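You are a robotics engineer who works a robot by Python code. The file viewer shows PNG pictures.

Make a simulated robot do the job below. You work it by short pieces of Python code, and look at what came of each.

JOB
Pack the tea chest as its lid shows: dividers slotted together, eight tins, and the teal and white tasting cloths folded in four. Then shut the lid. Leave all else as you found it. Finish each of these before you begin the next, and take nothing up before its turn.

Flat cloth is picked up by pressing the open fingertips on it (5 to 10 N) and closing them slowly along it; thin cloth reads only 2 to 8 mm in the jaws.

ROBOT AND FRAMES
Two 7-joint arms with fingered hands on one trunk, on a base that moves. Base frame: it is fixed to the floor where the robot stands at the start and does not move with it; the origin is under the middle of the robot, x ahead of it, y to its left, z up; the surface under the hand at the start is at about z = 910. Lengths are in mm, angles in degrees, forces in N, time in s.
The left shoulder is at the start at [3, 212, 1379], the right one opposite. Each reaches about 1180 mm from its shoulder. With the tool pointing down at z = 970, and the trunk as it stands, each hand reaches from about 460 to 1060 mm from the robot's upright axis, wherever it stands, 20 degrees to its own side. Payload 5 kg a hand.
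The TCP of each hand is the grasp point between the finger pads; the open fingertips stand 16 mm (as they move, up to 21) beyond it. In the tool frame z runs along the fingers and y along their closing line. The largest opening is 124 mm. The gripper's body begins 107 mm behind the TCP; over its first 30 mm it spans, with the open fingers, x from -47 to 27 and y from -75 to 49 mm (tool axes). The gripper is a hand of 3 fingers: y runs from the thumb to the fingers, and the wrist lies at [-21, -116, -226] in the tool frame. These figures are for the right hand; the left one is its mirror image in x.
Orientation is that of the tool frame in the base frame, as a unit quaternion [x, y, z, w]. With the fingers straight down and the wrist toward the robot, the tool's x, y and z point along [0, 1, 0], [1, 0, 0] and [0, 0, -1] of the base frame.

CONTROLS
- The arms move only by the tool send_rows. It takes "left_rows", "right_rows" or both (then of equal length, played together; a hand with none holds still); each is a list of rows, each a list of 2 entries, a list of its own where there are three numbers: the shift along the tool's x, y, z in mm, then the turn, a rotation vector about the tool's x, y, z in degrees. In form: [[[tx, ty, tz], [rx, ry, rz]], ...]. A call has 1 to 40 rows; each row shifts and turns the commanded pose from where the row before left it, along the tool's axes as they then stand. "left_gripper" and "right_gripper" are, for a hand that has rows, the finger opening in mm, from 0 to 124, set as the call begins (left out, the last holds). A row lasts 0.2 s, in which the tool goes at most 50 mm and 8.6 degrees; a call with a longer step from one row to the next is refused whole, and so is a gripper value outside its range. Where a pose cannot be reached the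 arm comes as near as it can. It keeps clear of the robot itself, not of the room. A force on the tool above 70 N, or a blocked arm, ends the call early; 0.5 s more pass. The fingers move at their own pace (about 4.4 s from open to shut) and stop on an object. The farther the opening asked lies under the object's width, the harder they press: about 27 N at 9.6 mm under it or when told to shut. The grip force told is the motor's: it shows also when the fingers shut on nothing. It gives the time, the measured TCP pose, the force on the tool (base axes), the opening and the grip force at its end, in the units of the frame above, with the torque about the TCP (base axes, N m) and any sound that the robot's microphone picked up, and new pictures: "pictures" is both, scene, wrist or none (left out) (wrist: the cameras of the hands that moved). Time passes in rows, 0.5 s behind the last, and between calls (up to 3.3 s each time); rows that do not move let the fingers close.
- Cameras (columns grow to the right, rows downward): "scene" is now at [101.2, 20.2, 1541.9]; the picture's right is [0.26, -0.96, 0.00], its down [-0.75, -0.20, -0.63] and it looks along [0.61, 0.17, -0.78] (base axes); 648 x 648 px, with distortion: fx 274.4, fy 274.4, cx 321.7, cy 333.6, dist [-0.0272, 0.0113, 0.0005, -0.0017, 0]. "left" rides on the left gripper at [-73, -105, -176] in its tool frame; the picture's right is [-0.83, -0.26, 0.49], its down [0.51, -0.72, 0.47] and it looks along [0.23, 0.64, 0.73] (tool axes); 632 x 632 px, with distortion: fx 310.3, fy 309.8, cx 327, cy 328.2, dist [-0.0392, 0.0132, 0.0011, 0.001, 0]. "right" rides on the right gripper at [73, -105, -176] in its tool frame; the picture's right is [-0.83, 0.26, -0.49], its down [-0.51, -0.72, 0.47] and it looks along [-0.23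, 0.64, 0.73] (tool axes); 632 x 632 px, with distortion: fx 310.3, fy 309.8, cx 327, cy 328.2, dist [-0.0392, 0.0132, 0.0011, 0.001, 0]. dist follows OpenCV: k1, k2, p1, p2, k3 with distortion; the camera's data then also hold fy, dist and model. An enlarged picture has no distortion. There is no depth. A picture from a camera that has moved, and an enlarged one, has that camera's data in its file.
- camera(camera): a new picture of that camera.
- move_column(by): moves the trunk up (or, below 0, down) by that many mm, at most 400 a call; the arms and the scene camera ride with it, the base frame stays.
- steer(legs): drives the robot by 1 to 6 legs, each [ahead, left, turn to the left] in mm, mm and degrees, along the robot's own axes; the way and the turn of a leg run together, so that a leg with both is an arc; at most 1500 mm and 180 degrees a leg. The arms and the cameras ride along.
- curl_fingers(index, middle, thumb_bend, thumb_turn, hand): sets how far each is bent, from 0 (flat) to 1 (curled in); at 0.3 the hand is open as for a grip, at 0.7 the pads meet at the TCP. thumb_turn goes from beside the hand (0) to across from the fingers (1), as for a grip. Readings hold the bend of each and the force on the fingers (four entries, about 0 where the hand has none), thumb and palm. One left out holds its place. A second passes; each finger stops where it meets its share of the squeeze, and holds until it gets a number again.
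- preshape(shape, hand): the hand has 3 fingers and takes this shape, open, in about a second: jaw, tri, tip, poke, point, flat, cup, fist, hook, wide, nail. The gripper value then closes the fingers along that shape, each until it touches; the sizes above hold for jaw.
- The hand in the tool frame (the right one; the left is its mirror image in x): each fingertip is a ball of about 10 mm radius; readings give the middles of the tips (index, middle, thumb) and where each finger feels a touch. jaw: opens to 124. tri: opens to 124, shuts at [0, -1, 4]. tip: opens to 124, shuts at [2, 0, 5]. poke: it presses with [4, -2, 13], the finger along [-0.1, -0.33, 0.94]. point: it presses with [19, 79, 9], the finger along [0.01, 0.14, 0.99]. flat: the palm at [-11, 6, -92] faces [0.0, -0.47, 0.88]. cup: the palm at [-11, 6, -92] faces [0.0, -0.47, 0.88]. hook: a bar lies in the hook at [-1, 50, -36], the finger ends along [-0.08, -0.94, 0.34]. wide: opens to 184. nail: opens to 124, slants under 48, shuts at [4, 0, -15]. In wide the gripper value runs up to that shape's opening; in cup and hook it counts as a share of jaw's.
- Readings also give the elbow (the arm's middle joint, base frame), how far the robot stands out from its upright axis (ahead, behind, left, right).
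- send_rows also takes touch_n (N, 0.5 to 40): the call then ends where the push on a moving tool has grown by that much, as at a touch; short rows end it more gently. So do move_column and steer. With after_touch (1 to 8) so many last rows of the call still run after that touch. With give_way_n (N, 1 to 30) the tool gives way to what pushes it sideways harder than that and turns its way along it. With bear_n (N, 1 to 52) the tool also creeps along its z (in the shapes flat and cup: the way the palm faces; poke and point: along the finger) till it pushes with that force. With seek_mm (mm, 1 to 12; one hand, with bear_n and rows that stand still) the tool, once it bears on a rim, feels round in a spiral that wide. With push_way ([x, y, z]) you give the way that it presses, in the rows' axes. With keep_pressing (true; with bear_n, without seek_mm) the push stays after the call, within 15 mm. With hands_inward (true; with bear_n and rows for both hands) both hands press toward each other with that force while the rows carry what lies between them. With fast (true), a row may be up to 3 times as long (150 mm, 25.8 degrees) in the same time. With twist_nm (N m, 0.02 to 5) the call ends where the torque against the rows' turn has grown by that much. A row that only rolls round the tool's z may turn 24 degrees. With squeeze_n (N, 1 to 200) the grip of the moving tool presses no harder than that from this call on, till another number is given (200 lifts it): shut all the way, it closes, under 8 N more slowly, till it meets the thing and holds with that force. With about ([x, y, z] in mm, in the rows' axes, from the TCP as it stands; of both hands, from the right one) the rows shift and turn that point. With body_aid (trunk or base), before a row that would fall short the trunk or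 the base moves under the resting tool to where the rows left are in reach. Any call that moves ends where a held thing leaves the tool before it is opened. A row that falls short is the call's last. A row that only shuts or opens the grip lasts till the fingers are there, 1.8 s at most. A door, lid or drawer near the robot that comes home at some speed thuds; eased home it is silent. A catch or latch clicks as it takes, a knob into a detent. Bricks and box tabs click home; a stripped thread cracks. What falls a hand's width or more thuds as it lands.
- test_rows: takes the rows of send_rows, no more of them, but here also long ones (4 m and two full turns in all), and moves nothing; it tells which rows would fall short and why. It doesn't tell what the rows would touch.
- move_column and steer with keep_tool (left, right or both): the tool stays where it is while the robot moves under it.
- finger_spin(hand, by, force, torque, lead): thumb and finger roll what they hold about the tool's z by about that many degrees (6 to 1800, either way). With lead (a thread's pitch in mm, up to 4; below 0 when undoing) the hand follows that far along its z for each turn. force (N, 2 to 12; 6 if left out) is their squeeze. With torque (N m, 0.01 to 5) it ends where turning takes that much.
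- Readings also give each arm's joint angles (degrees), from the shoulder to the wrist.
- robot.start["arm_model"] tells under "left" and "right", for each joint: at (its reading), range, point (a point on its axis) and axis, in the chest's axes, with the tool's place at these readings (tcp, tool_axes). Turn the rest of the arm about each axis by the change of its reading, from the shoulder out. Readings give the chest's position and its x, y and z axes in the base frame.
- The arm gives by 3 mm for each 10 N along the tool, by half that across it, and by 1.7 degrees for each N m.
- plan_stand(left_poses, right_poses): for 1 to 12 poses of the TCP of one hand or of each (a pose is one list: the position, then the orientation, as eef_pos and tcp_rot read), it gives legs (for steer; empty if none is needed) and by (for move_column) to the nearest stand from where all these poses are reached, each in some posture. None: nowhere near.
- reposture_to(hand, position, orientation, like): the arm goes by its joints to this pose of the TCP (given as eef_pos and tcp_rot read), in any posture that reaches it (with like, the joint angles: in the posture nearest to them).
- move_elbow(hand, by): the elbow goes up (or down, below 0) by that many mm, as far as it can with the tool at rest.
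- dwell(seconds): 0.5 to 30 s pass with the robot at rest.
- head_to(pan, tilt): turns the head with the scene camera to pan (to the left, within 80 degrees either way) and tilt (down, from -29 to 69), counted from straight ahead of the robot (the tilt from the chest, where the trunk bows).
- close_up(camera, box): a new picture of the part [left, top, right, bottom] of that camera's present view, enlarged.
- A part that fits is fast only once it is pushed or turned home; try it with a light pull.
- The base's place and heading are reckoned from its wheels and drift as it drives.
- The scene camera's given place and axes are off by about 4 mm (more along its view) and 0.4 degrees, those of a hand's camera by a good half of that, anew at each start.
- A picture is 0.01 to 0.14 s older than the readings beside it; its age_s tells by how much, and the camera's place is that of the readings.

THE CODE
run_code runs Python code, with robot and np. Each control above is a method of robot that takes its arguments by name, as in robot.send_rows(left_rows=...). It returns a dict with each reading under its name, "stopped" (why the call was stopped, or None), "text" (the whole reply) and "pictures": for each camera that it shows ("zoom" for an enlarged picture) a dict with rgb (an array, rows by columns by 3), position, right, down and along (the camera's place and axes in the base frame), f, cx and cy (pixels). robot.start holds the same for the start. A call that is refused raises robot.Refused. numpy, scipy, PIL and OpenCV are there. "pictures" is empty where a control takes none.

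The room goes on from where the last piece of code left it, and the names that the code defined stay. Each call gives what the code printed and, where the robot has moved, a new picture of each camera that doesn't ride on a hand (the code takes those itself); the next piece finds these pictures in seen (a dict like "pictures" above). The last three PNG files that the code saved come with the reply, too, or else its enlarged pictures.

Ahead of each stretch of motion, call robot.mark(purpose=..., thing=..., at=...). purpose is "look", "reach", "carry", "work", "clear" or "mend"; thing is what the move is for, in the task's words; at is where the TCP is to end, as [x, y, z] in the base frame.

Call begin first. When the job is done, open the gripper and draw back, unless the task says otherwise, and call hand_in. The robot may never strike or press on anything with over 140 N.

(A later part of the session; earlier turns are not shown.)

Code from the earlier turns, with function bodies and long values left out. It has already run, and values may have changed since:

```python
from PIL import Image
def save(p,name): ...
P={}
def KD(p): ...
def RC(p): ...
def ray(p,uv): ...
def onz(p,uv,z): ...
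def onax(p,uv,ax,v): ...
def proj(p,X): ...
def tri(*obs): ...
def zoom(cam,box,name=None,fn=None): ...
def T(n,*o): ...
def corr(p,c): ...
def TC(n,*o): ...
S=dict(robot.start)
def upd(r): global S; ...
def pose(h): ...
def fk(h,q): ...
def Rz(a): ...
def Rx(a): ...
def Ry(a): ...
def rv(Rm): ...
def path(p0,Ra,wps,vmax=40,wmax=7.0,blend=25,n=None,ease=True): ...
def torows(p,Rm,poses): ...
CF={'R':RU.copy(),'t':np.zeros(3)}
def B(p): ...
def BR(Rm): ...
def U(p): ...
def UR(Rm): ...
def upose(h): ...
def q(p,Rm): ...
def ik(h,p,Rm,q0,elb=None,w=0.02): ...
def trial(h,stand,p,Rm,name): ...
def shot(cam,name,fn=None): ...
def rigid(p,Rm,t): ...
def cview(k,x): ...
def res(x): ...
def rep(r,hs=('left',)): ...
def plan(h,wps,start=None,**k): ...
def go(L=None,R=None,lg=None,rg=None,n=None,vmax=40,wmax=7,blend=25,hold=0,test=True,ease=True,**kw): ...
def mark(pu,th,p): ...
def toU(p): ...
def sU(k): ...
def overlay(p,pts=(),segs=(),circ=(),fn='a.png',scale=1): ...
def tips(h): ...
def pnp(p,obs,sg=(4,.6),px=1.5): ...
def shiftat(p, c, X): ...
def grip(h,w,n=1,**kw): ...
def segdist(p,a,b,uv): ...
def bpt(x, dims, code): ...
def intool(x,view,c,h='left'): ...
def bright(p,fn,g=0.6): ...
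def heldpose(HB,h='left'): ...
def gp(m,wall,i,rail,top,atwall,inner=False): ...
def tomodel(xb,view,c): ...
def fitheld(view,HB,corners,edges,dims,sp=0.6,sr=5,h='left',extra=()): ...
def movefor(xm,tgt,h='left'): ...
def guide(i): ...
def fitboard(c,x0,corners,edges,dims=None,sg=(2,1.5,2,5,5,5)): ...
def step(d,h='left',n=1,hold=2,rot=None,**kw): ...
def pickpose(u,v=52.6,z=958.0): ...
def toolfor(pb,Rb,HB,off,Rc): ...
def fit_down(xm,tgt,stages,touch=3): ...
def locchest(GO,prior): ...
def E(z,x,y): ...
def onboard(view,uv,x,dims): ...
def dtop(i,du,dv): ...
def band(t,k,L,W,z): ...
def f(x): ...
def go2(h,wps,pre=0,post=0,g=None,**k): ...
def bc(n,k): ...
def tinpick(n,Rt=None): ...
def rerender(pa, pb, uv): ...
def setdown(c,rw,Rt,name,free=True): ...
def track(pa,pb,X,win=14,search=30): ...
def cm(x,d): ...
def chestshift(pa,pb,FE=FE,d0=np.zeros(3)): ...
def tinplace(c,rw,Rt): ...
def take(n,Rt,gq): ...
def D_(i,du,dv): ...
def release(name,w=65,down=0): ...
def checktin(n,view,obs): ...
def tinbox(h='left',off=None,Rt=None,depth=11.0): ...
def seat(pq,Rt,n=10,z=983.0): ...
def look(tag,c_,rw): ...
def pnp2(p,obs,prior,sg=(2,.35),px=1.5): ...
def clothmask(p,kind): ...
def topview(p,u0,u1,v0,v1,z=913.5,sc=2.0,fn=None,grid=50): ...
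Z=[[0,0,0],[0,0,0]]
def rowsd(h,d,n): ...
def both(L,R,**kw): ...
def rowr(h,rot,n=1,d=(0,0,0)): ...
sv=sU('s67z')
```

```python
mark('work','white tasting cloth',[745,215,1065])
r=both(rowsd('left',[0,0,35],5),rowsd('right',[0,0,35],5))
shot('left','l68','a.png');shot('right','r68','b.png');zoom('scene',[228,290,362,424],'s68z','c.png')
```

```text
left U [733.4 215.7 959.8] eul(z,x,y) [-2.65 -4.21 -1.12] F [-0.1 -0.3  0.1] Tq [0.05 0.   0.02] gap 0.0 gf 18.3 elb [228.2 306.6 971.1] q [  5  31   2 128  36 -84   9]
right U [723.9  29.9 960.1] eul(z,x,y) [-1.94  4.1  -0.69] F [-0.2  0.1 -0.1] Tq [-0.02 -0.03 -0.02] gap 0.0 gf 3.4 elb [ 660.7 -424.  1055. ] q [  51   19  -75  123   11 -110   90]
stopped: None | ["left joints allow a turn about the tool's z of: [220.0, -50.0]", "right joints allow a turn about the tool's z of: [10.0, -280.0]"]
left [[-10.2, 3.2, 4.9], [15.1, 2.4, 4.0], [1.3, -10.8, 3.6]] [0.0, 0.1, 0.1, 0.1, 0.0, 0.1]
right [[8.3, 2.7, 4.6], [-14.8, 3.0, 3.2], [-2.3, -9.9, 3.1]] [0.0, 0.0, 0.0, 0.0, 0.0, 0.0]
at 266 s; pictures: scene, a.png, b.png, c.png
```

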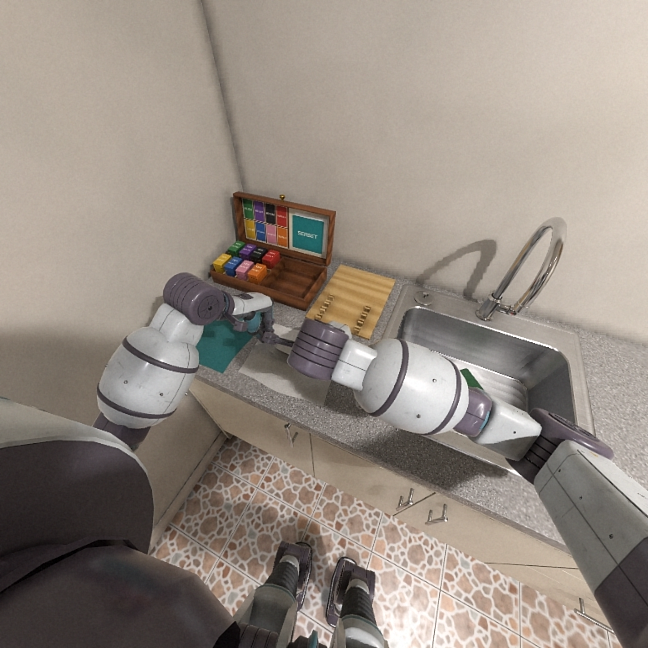

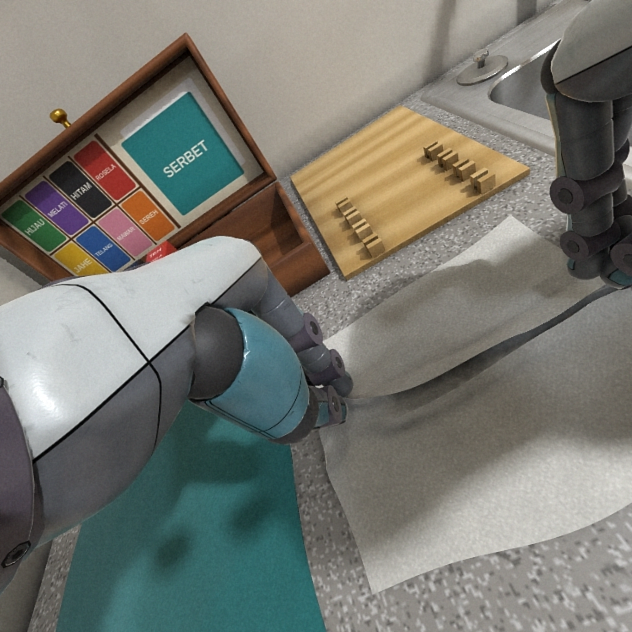

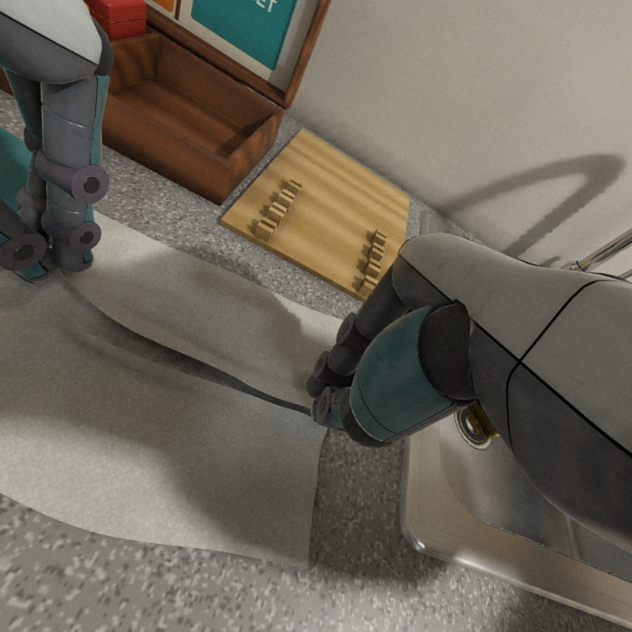

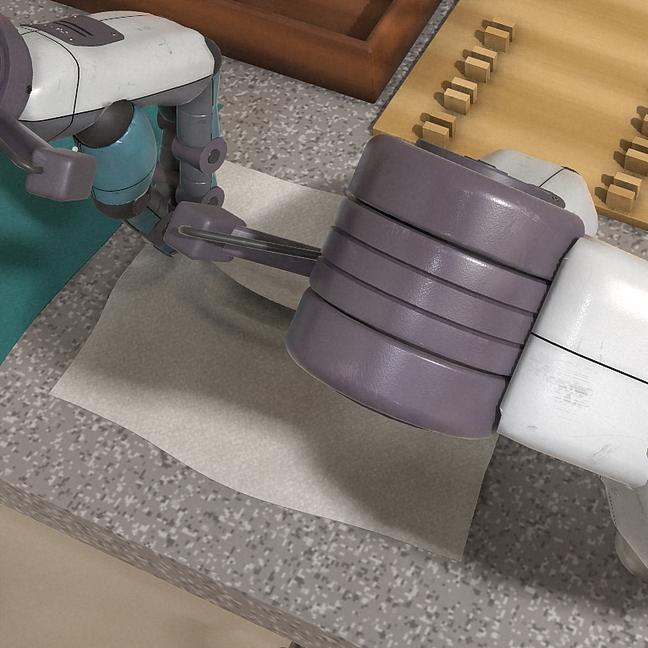

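```python
bright(zoom('left',[502,210,632,340],'l68y'),'a.png');bright(zoom('right',[250,340,400,490],'r68z'),'b.png');bright(zoom('right',[0,200,160,360],'r68y'),'c.png')
```

```text
at 266 s; pictures: a.png, b.png, c.png
```

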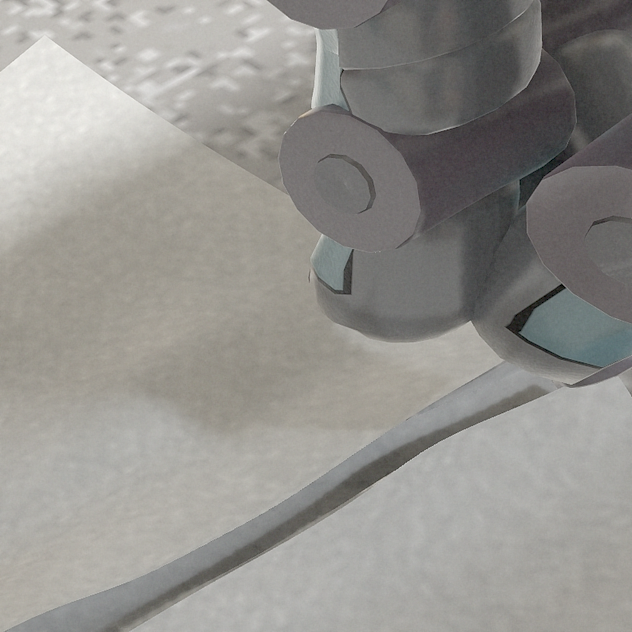

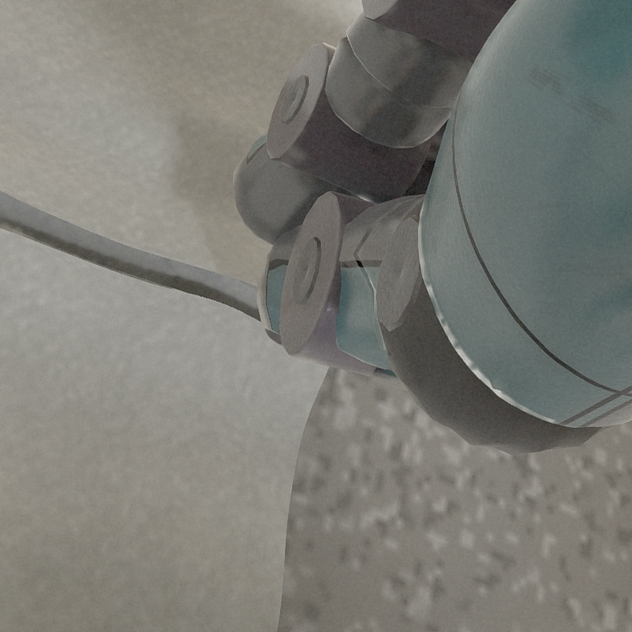

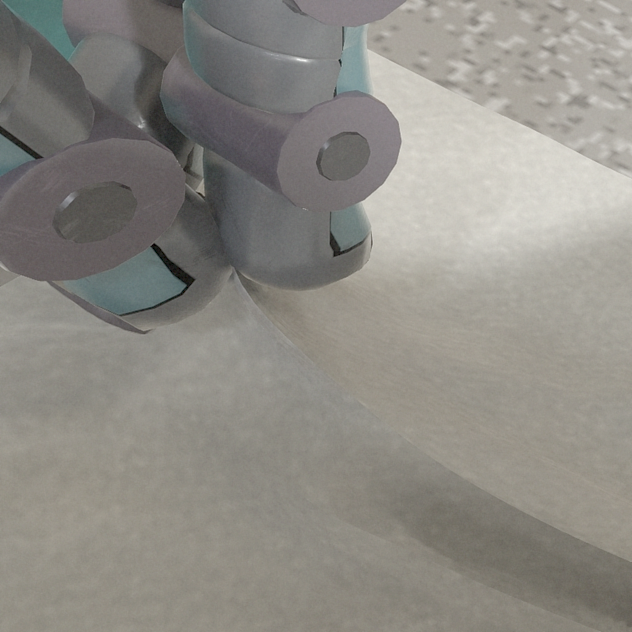

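```python
RR=E(-2,.7,-.7)
mark('mend','white tasting cloth',[730,30,928])
go2('right',[([731,30,945],RR)],n=3,post=6,g=50)
def one(h,rows,**kw):
    if 'g' in kw:kw[h+'_gripper']=kw.pop('g')
    r=upd(robot.send_rows(**{h+'_rows':rows},**kw));rep(r,(h,));print(S[h+'_fingertips'],S[h+'_finger forces']);return r
zoom('left',[432,150,632,350],'l69y','a.png');zoom('right',[200,280,450,530],'r69z','b.png')
overlay(toU(P['r69z']),[t*[1,1,0]+[0,0,917] for t in tips('right')],fn='b.png')
print([onz(toU(P['r69z']),uv,919) for uv in[(0,270),(150,325),(250,360)]])
```

```text
right U [730.4  30.2 945.3] eul(z,x,y) [-1.88  0.61 -0.53] F [-0.  -0.1  0. ] Tq [0.02 0.02 0.  ] gap 49.4 gf 0.0 elb [ 665.4 -414.7 1059.1] q [  52   18  -77  120   11 -111   90]
stopped: None | ["right joints allow a turn about the tool's z of: [60.0, -280.0]"]
[array([706. , 107.3, 919. ]), array([709.2,  65.9, 919. ]), array([712.1,  35.4, 919. ])]
at 268 s; pictures: scene, a.png, b.png
```

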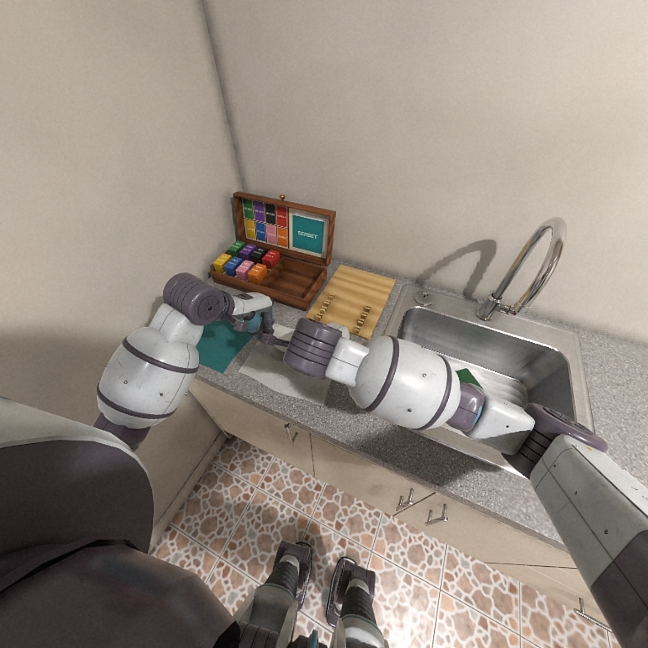

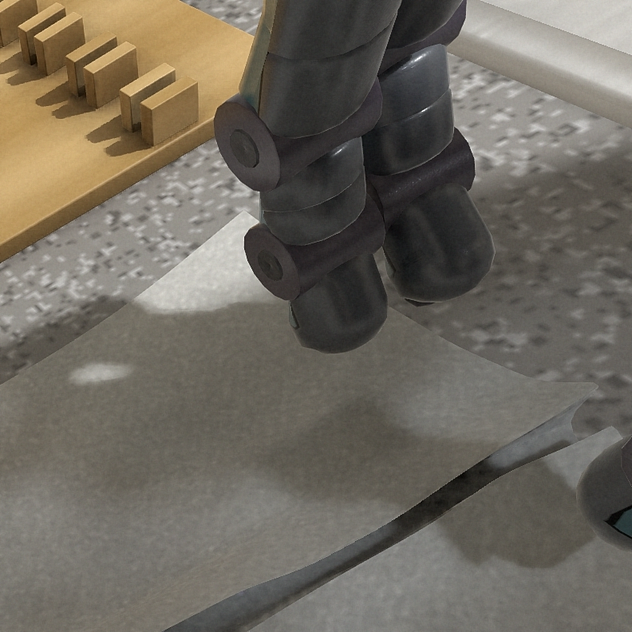

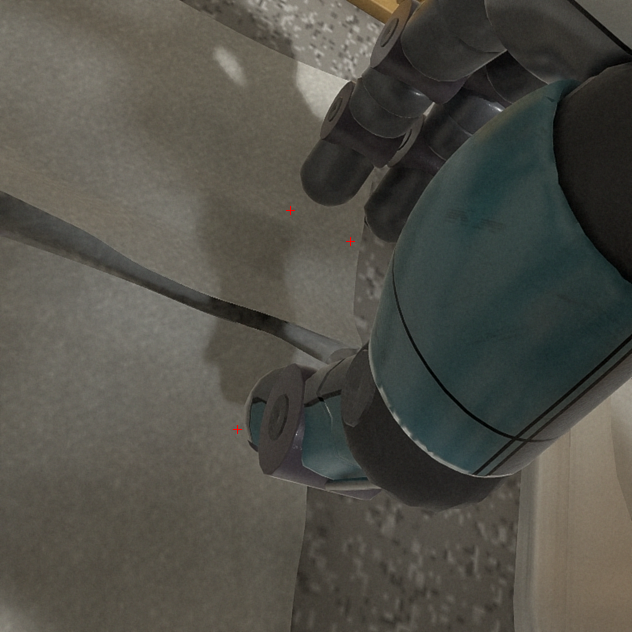

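```python
far=onz(toU(P['l69y']),(247,211),915);print(far)
zoom('scene',[228,290,362,424],'s69z');near=onz(sU('s69z'),(464,560),913.5);print(near)
slack=249-(far[0]-1.7-near[0]);print(slack)
r=one('right',rowsd('right',[0,4,-13],2)+[Z]*4,bear_n=4)
w=float(np.clip(50+slack-3,60,118));n=int(np.ceil((w-50)/28/.2))+1
r=one('right',[Z]*n,bear_n=4,g=w)
shot('left','l70','a.png');shot('right','r70','b.png');zoom('scene',[228,290,362,424],'s70z','c.png')
```

```text
[830.2   7.5 915. ]
[630.7  -2.2 913.5]
51.25801508060863
right U [731.2  34.3 928.1] eul(z,x,y) [-1.88  0.6  -0.69] F [-0.  -0.8  4.9] Tq [-0.03  0.06  0.04] gap 51.2 gf 0.1 elb [ 659.3 -414.7 1052.1] q [  51   18  -78  119   10 -109   90]
stopped: None | ["right joints allow a turn about the tool's z of: [10.0, -280.0]"]
[[7.7, 34.8, 3.7], [-16.2, 35.3, 5.5], [0.0, -36.1, 3.1]] [0.0, 0.0, 0.0, 0.0, 2.3, 0.0]
right U [731.4  34.3 927.8] eul(z,x,y) [-1.88  0.6  -0.69] F [0.8 0.5 4.2] Tq [-0.06 -0.03 -0.01] gap 89.9 gf 0.9 elb [ 659.3 -414.7 1052.1] q [  51   18  -78  119   10 -109   90]
stopped: None | ["right joints allow a turn about the tool's z of: [10.0, -280.0]"]
[[8.0, 51.1, 4.7], [-15.2, 54.6, 5.3], [0.0, -53.8, 3.9]] [0.0, 0.0, 0.0, 0.1, 0.1, 0.1]
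at 272 s; pictures: scene, a.png, b.png, c.png
```

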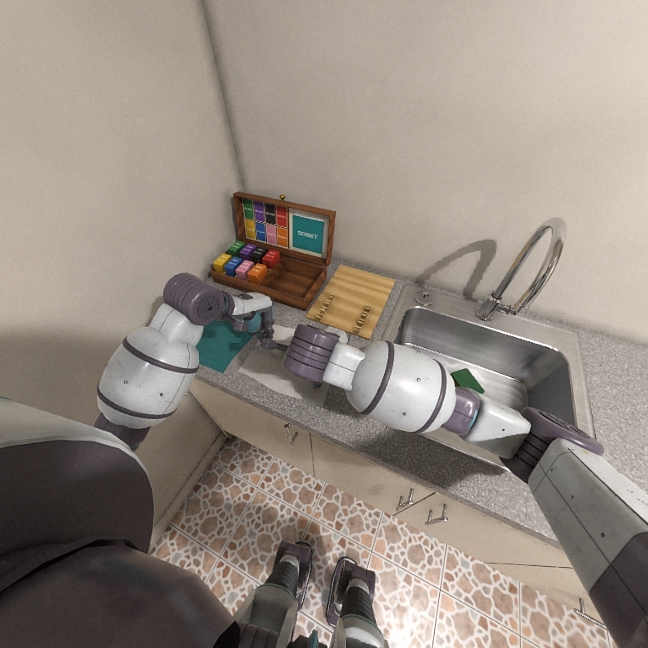

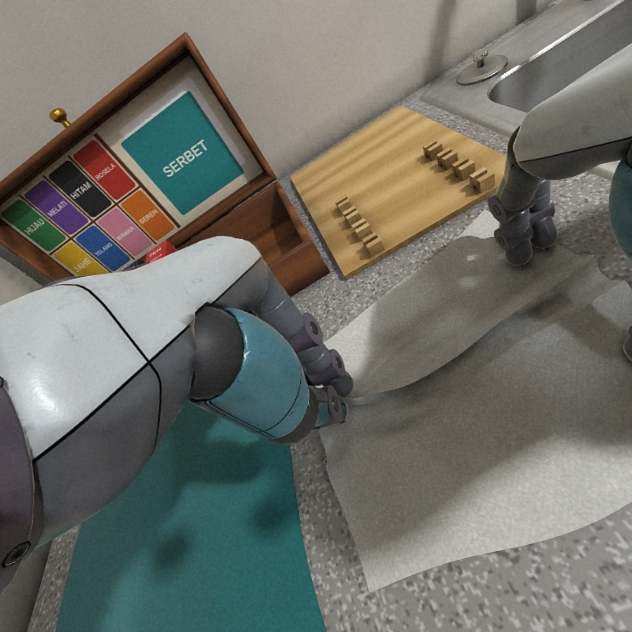

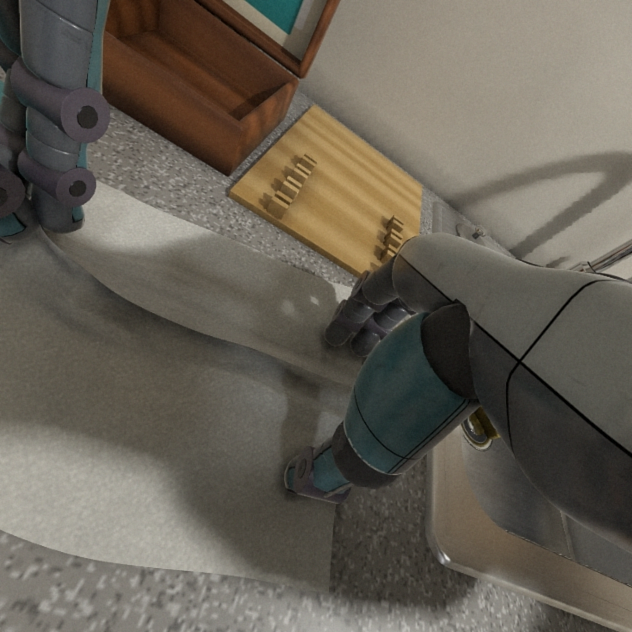

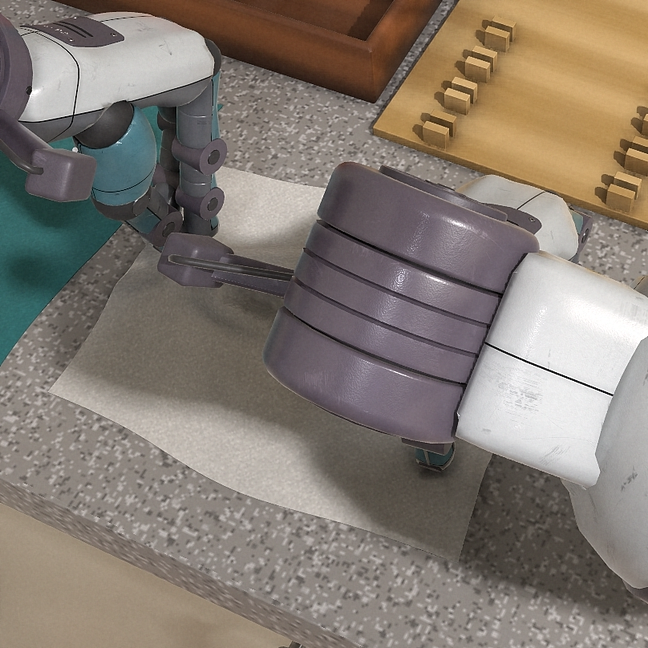

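```python
bright(zoom('left',[452,180,632,360],'l70y'),'a.png');bright(zoom('right',[200,260,450,510],'r70z'),'b.png')
topview(toU(P['r70']),600,880,-30,260,z=916,fn='c.png')
```

```text
at 272 s; pictures: a.png, b.png, c.png
```

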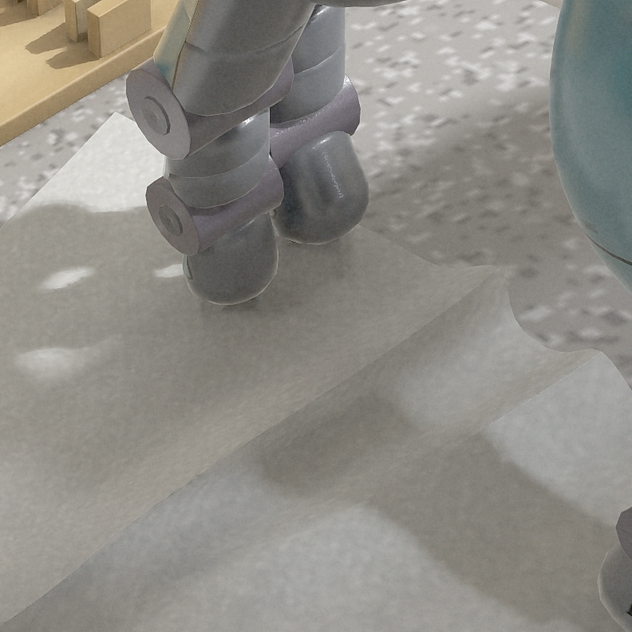

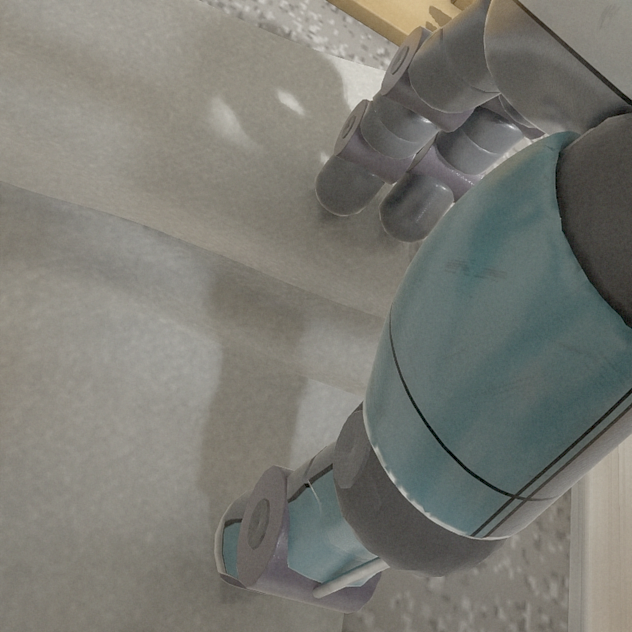

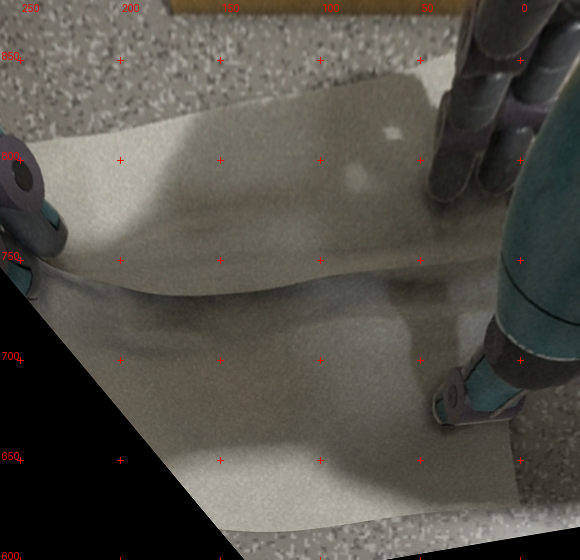

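```python
RR=E(-2,.7,-.2)
go2('right',[([732,34,950],RR)],n=3)
go2('right',[([740.5,35,948],RR)],n=3,post=8,g=22)
mark('work','white tasting cloth',[740,35,928])
r=one('right',rowsd('right',[0,0,-15],3)+[Z]*5,bear_n=7)
bright(zoom('left',[472,190,632,350],'l71y'),'a.png')
r=one('right',[Z]*8,bear_n=7,g=0,squeeze_n=18)
bright(zoom('left',[472,190,632,350],'l72y'),'b.png');bright(zoom('right',[250,320,400,470],'r72z'),'c.png')
```

```text
right U [731.3  33.4 948.3] eul(z,x,y) [-2.21  0.81 -0.05] F [-0.1 -0.1 -0.2] Tq [ 0.   -0.03  0.  ] gap 96.7 gf 0.1 elb [ 664.1 -410.4 1056. ] q [  51   17  -76  120   12 -112   89]
stopped: None | ["right joints allow a turn about the tool's z of: [60.0, -280.0]"]
right U [740.7  35.3 948. ] eul(z,x,y) [-2.21  0.64 -0.2 ] F [-0.2 -0.1 -0.1] Tq [ 0.   -0.04  0.  ] gap 20.6 gf 0.1 elb [ 665.2 -409.7 1057.9] q [  52   17  -75  119   12 -111   88]
stopped: None | ["right joints allow a turn about the tool's z of: [10.0, -280.0]"]
right U [741.6  35.4 928.1] eul(z,x,y) [-2.21  0.88 -0.14] F [-0.2 -0.1  5.2] Tq [ 0.02  0.06 -0.03] gap 21.7 gf 0.0 elb [ 657.4 -414.3 1049.9] q [  50   18  -76  118   10 -109   88]
stopped: None | ["right joints allow a turn about the tool's z of: [10.0, -280.0]"]
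[[8.0, 19.5, 4.8], [-14.7, 20.2, 4.8], [-0.1, -21.7, 3.4]] [0.1, 0.0, 0.1, 0.0, 0.5, 0.1]
right U [741.2  36.  928.4] eul(z,x,y) [-2.21  0.8  -0.22] F [-0.5 -0.1  7.1] Tq [-0.04  0.02 -0.01] gap 0.0 gf 18.2 elb [ 657.4 -413.2 1049.9] q [  50   17  -76  118   10 -109   88]
stopped: None | ["right joints allow a turn about the tool's z of: [10.0, -280.0]"]
[[10.0, 6.1, 5.0], [-16.4, 1.9, 3.9], [1.1, -7.3, 4.0]] [0.1, 0.0, 0.0, 0.0, 0.4, 0.0]
at 281 s; pictures: scene, a.png, b.png, c.png
```

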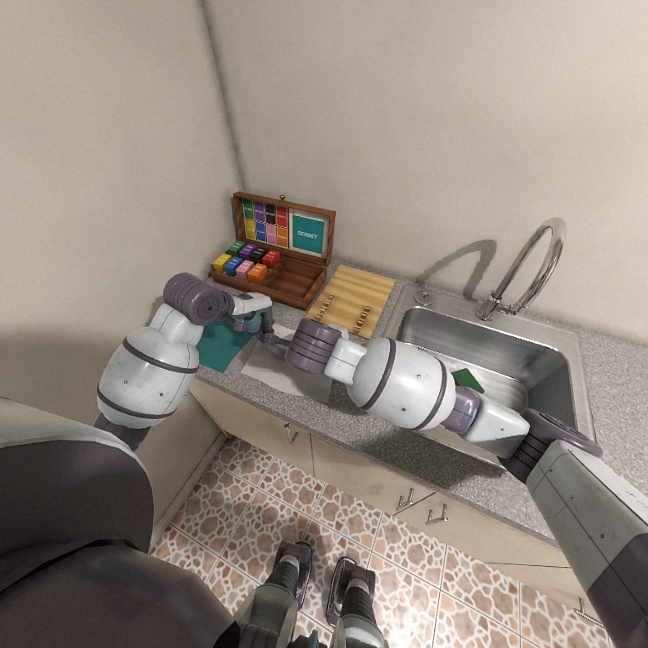

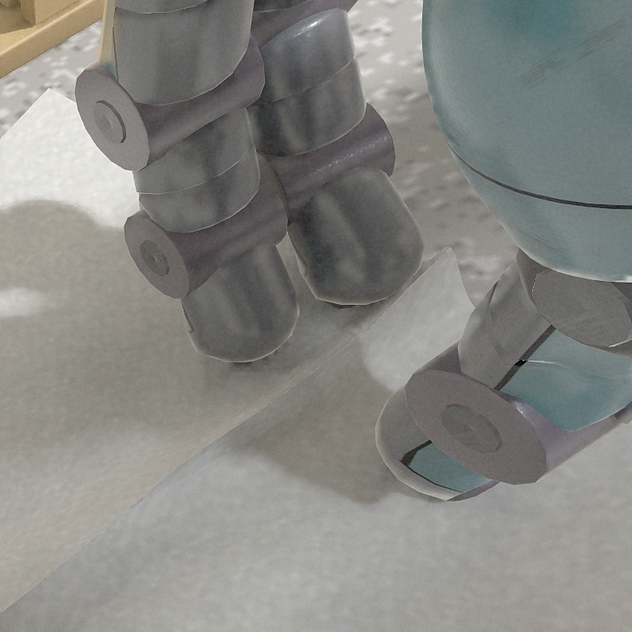

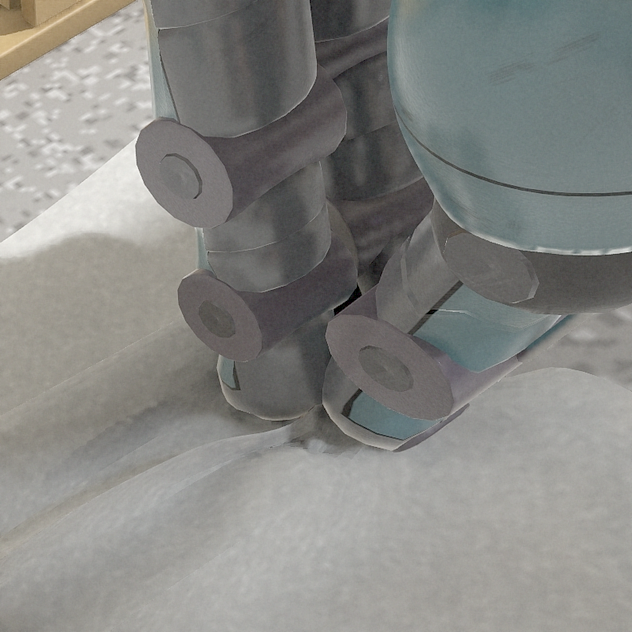

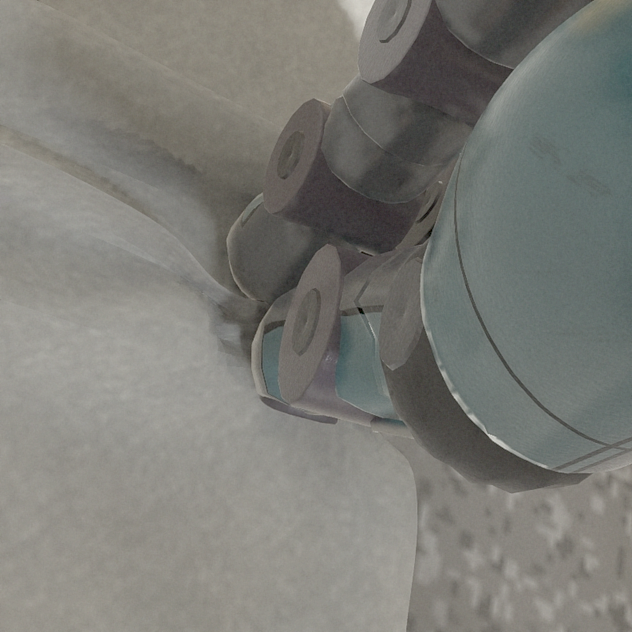

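```python
r=one('right',rowsd('right',[0,-2,35],5))
shot('left','l73','a.png');shot('right','r73','b.png');bright(zoom('left',[472,190,632,350],'l73y'),'c.png')
```

```text
right U [740.1  33.9 960.2] eul(z,x,y) [-2.21  0.8  -0.22] F [ 0.   0.  -0.2] Tq [0.   0.01 0.01] gap 0.0 gf 18.5 elb [ 664.6 -407.4 1056.1] q [  52   17  -74  120   12 -112   87]
stopped: None | ["right joints allow a turn about the tool's z of: [60.0, -280.0]"]
[[8.8, 5.0, 6.0], [-16.4, 1.9, 3.9], [-0.9, -7.8, 4.3]] [0.0, 0.1, 0.0, 0.1, 0.0, 0.0]
at 286 s; pictures: scene, a.png, b.png, c.png
```

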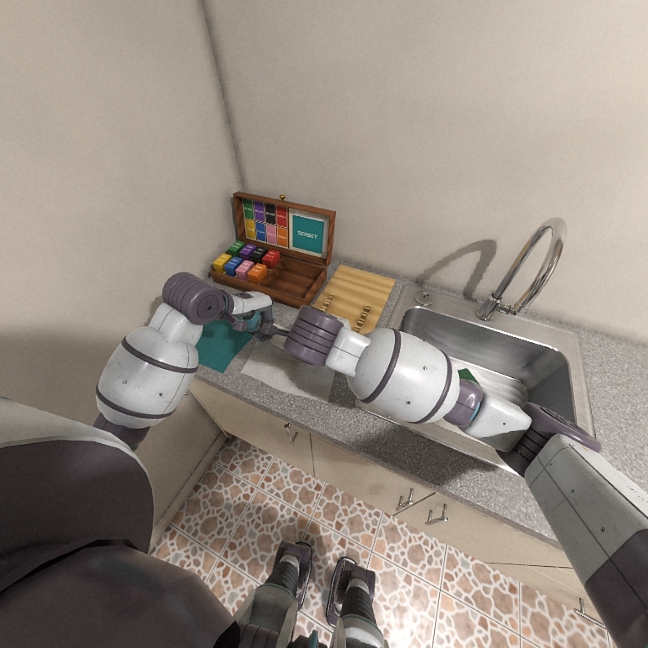

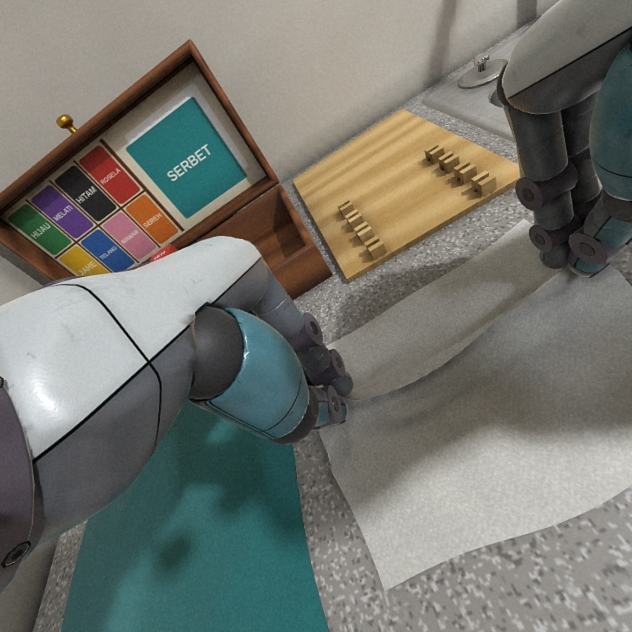

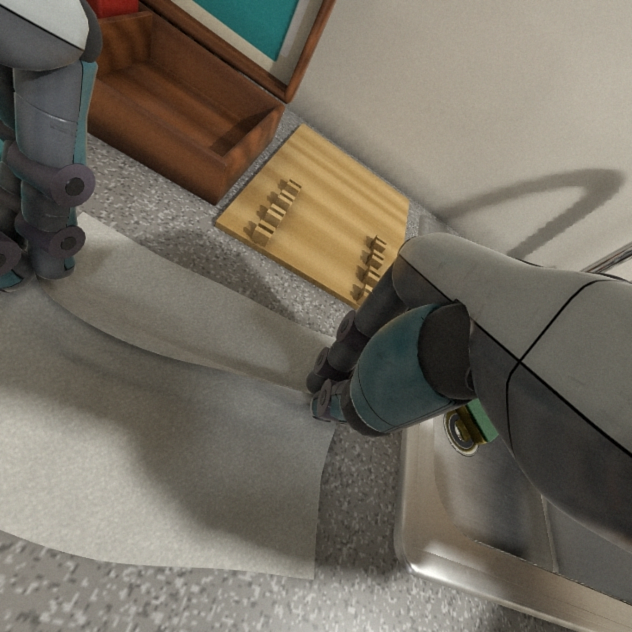

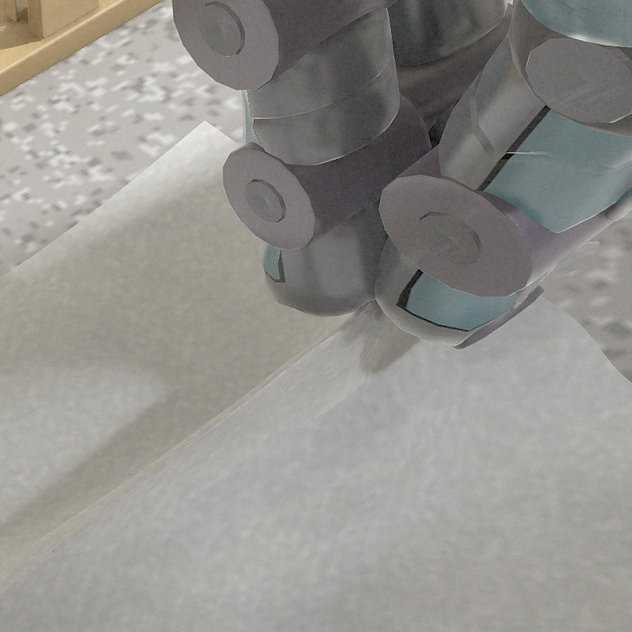

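```python
RL=E(-1,-4,-1.2);RR=E(-1,1.5,-.2)
mark('work','white tasting cloth',[805,217,1055])
go(L=[([745,217,1020],RL),([805,218,1058],RL)],R=[([746,30,1020],RR),([803,28,1058],RR)],vmax=18,blend=15,hold=2)
shot('left','l74','a.png');shot('right','r74','b.png');zoom('scene',[218,270,372,424],'s74z','c.png')
```

```text
left U [ 806.9  218.  1062.1] eul(z,x,y) [-0.95 -3.68 -1.34] F [ 0.2 -0.5  0.1] Tq [-0.    0.05 -0.01] gap 0.0 gf 18.0 elb [ 352.5  327.1 1000. ] q [ 24  31  -2 124  38 -95  14]
right U [ 803.7   27.8 1058.3] eul(z,x,y) [-1.15  1.29 -0.1 ] F [-0.1  0.7 -0.1] Tq [-0.02  0.   -0.02] gap 0.0 gf 17.9 elb [ 708.9 -403.7 1111.1] q [  60   17  -66  119   21 -114   82]
stopped: None | ["left joints allow a turn about the tool's z of: [210.0, -50.0]", "right joints allow a turn about the tool's z of: [70.0, -260.0]"]
at 290 s; pictures: scene, a.png, b.png, c.png
```

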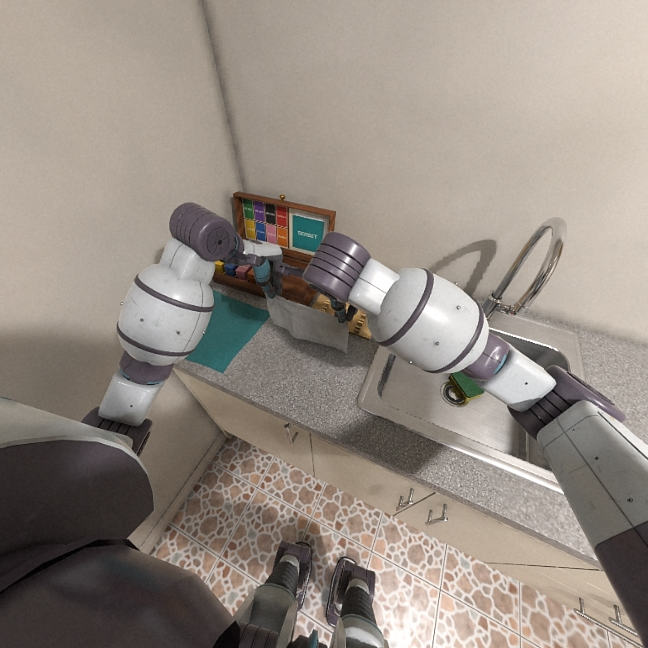

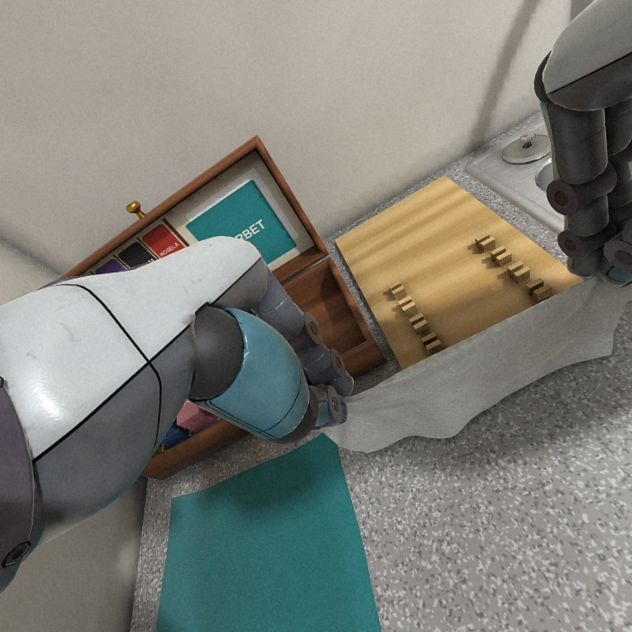

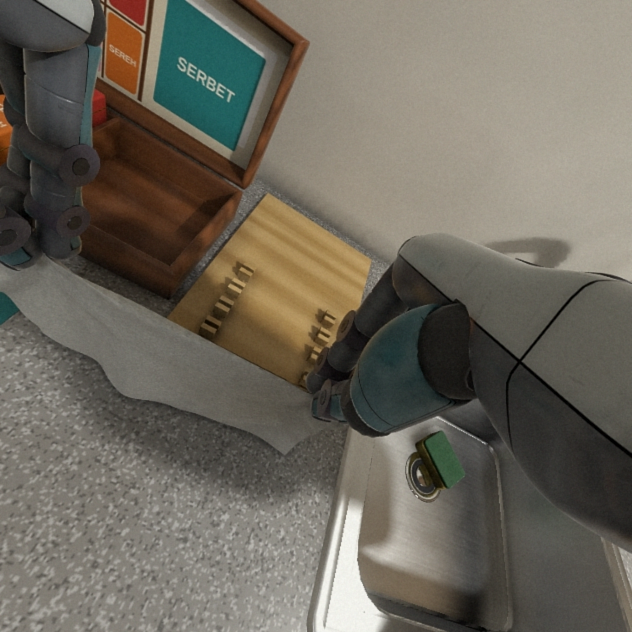

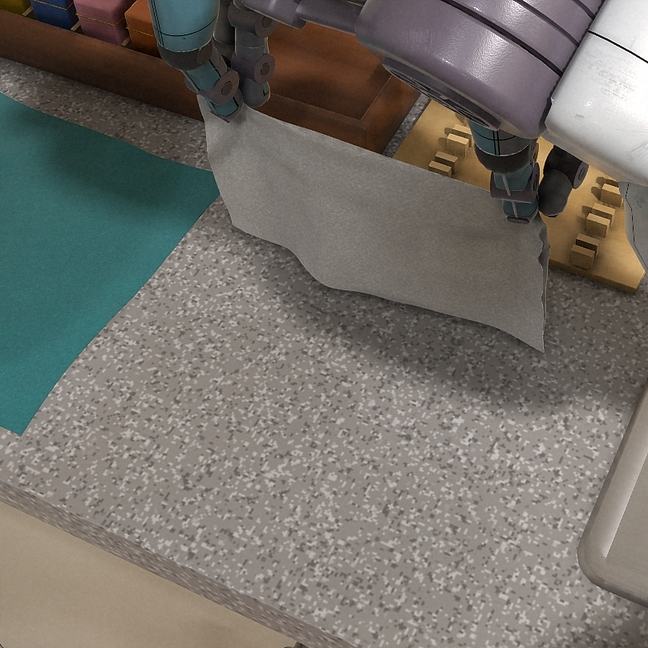

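```python
import inspect
print(upose('left')[0],upose('right')[0])
print(S.keys())
```

```text
[ 806.9  218.  1062.1] [ 803.7   27.8 1058.3]
dict_keys(['stopped', 'text', 'clock', 'left_eef_pos', 'left_tcp_rot', 'left_force', 'left_torque', 'left_finger_gap', 'left_finger_force', 'left_shape', 'left_bend', 'left_finger forces', 'left_fingertips', 'left_joint angles', 'left_elbow', 'right_eef_pos', 'right_tcp_rot', 'right_force', 'right_torque', 'right_finger_gap', 'right_finger_force', 'right_shape', 'right_bend', 'right_finger forces', 'right_fingertips', 'right_joint angles', 'right_elbow', 'trunk travel left (down, up)', 'robot x, y, heading', 'stands out', 'chest position', 'chest axes', 'head pan, tilt', 'pictures', 'arm_model', "left joints allow a turn about the tool's z of", "right joints allow a turn about the tool's z of", 'left_touch', 'stopped in row 4 (left hand)', 'left_mean force', 'right_mean force', 'stopped in row 5 (left hand)', 'stopped in row 6 (left hand)', 'stopped in row 7 (left hand)', 'stopped in row 11 (left hand)', 'stopped in row 12 (left hand)', 'right_touch'])
at 290 s; pictures: none, as the robot has not moved
```

```python
shot('scene','s0','a.png');zoom('scene',[200,240,420,460],'z0','b.png')
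l=shot('left','l0');r=shot('right','r0')
Image.fromarray(np.hstack([l['rgb'],r['rgb']])).save('c.png')
```

```text
at 294 s; pictures: a.png, b.png, c.png
```

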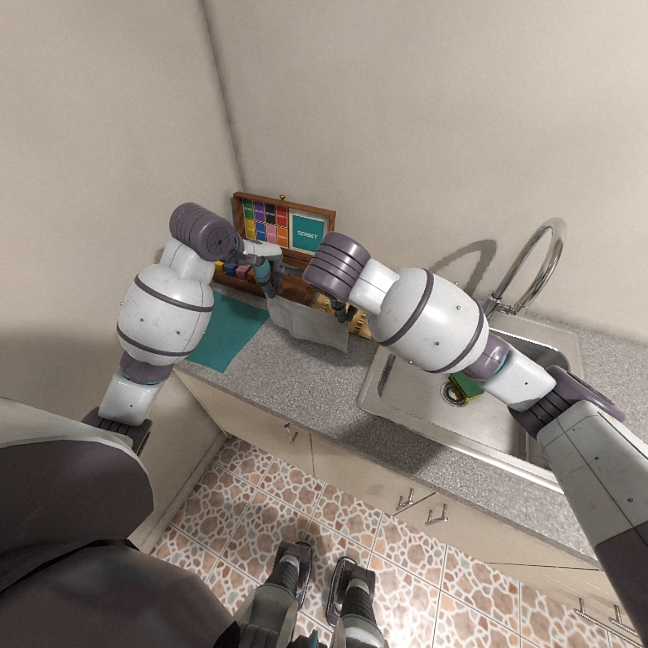

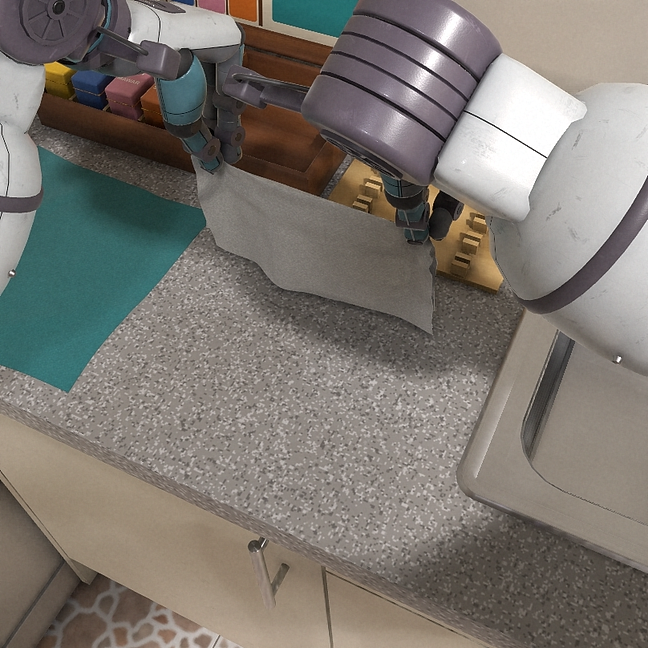

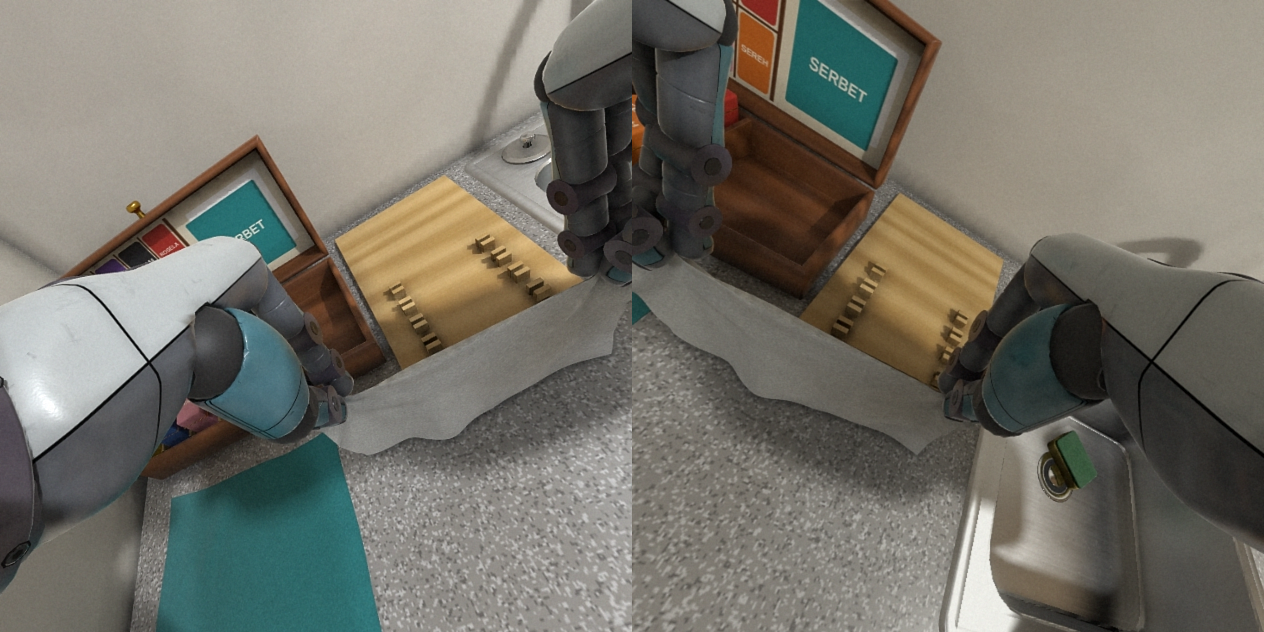

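```python
print([ (j['range']) for j in robot.start['arm_model']['right']['joints']] if 'joints' in robot.start['arm_model']['right'] else robot.start['arm_model']['right'])
def tst(L=None,R=None,n=None,**k):
    W={h:w for h,w in(('left',L),('right',R)) if w}
    n=n or max(len(plan(h,w,**k)) for h,w in W.items())
    if n>40:n=40
    return robot.test_rows(**{h+'_rows':plan(h,w,n=n,**k) for h,w in W.items()})['text']
for ue in(680,650):
  for pit in(-10,-20,-30):
    print(ue,pit,tst(L=[((ue,218,940),E(-1,-3.7,pit))],R=[((ue-3,28,938),E(-1,1.3,pit))]))
```

```text
{'at': [70.77, 16.23, -67.26, 100.6, 30.95, -95.62, 67.81], 'range': [[-66.0, 170.0], [-23.0, 147.0], [-147.0, 147.0], [2.0, 144.0], [-164.0, 164.0], [-115.0, 115.0], [-172.0, 172.0]], 'point': [[20.0, -127.9, 0.0], [20.0, -211.7, 0.0], [150.1, -251.8, -45.4], [467.0, -313.6, -141.3], [529.4, -187.4, -103.4], [588.7, 89.4, -3.3], [627.0, 89.7, -42.7]], 'axis': [[0.0, -1.0, 0.0], [-0.3294, 0.0, -0.9442], [0.9066, -0.2794, -0.3163], [0.2018, -0.3712, 0.9064], [0.1975, 0.9218, 0.3336], [0.6664, -0.3758, 0.644], [0.6962, 0.0043, -0.7179]], 'slides': [False, False, False, False, False, False, False], 'tcp': [731.4, 111.8, -212.6], 'tool_axes': [[-0.0044, 1.0, 0.0017], [0.9923, 0.0042, 0.124], [0.124, 0.0023, -0.9923]]}
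680 -10 every row is in reach
left fingertips at the last pose, as now bent (base frame): [[638.0, 320.0, 936.0], [633.0, 344.0, 935.0], [622.0, 328.0, 934.0]]
right fingertips at the last pose, as now bent (base frame): [[667.0, 152.0, 933.0], [668.0, 127.0, 934.0], [656.0, 140.0, 933.0]]
680 -20 every row is in reach
left fingertips at the last pose, as now bent (base frame): [[638.0, 320.0, 937.0], [633.0, 344.0, 936.0], [623.0, 328.0, 932.0]]
right fingertips at the last pose, as now bent (base frame): [[668.0, 152.0, 934.0], [668.0, 127.0, 934.0], [657.0, 140.0, 931.0]]
680 -30 every row is in reach
left fingertips at the last pose, as now bent (base frame): [[639.0, 320.0, 938.0], [634.0, 345.0, 936.0], [625.0, 329.0, 931.0]]
right fingertips at the last pose, as now bent (base frame): [[669.0, 152.0, 935.0], [669.0, 127.0, 935.0], [658.0, 140.0, 930.0]]
650 -10 every row is in reach
left fingertips at the last pose, as now bent (base frame): [[608.0, 315.0, 936.0], [603.0, 340.0, 935.0], [593.0, 324.0, 934.0]]
right fingertips at the last pose, as now bent (base frame): [[637.0, 147.0, 933.0], [638.0, 121.0, 934.0], [626.0, 135.0, 932.0]]
650 -20 every row is in reach
left fingertips at the last pose, as now bent (base frame): [[609.0, 315.0, 937.0], [604.0, 340.0, 936.0], [594.0, 324.0, 933.0]]
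right fingertips at the last pose, as now bent (base frame): [[638.0, 147.0, 934.0], [639.0, 121.0, 934.0], [627.0, 135.0, 931.0]]
650 -30 every row is in reach
left fingertips at the last pose, as now bent (base frame): [[609.0, 315.0, 938.0], [604.0, 340.0, 936.0], [595.0, 324.0, 931.0]]
right fingertips at the last pose, as now bent (base frame): [[639.0, 147.0, 935.0], [639.0, 122.0, 935.0], [628.0, 135.0, 930.0]]
at 298 s; pictures: scene
```

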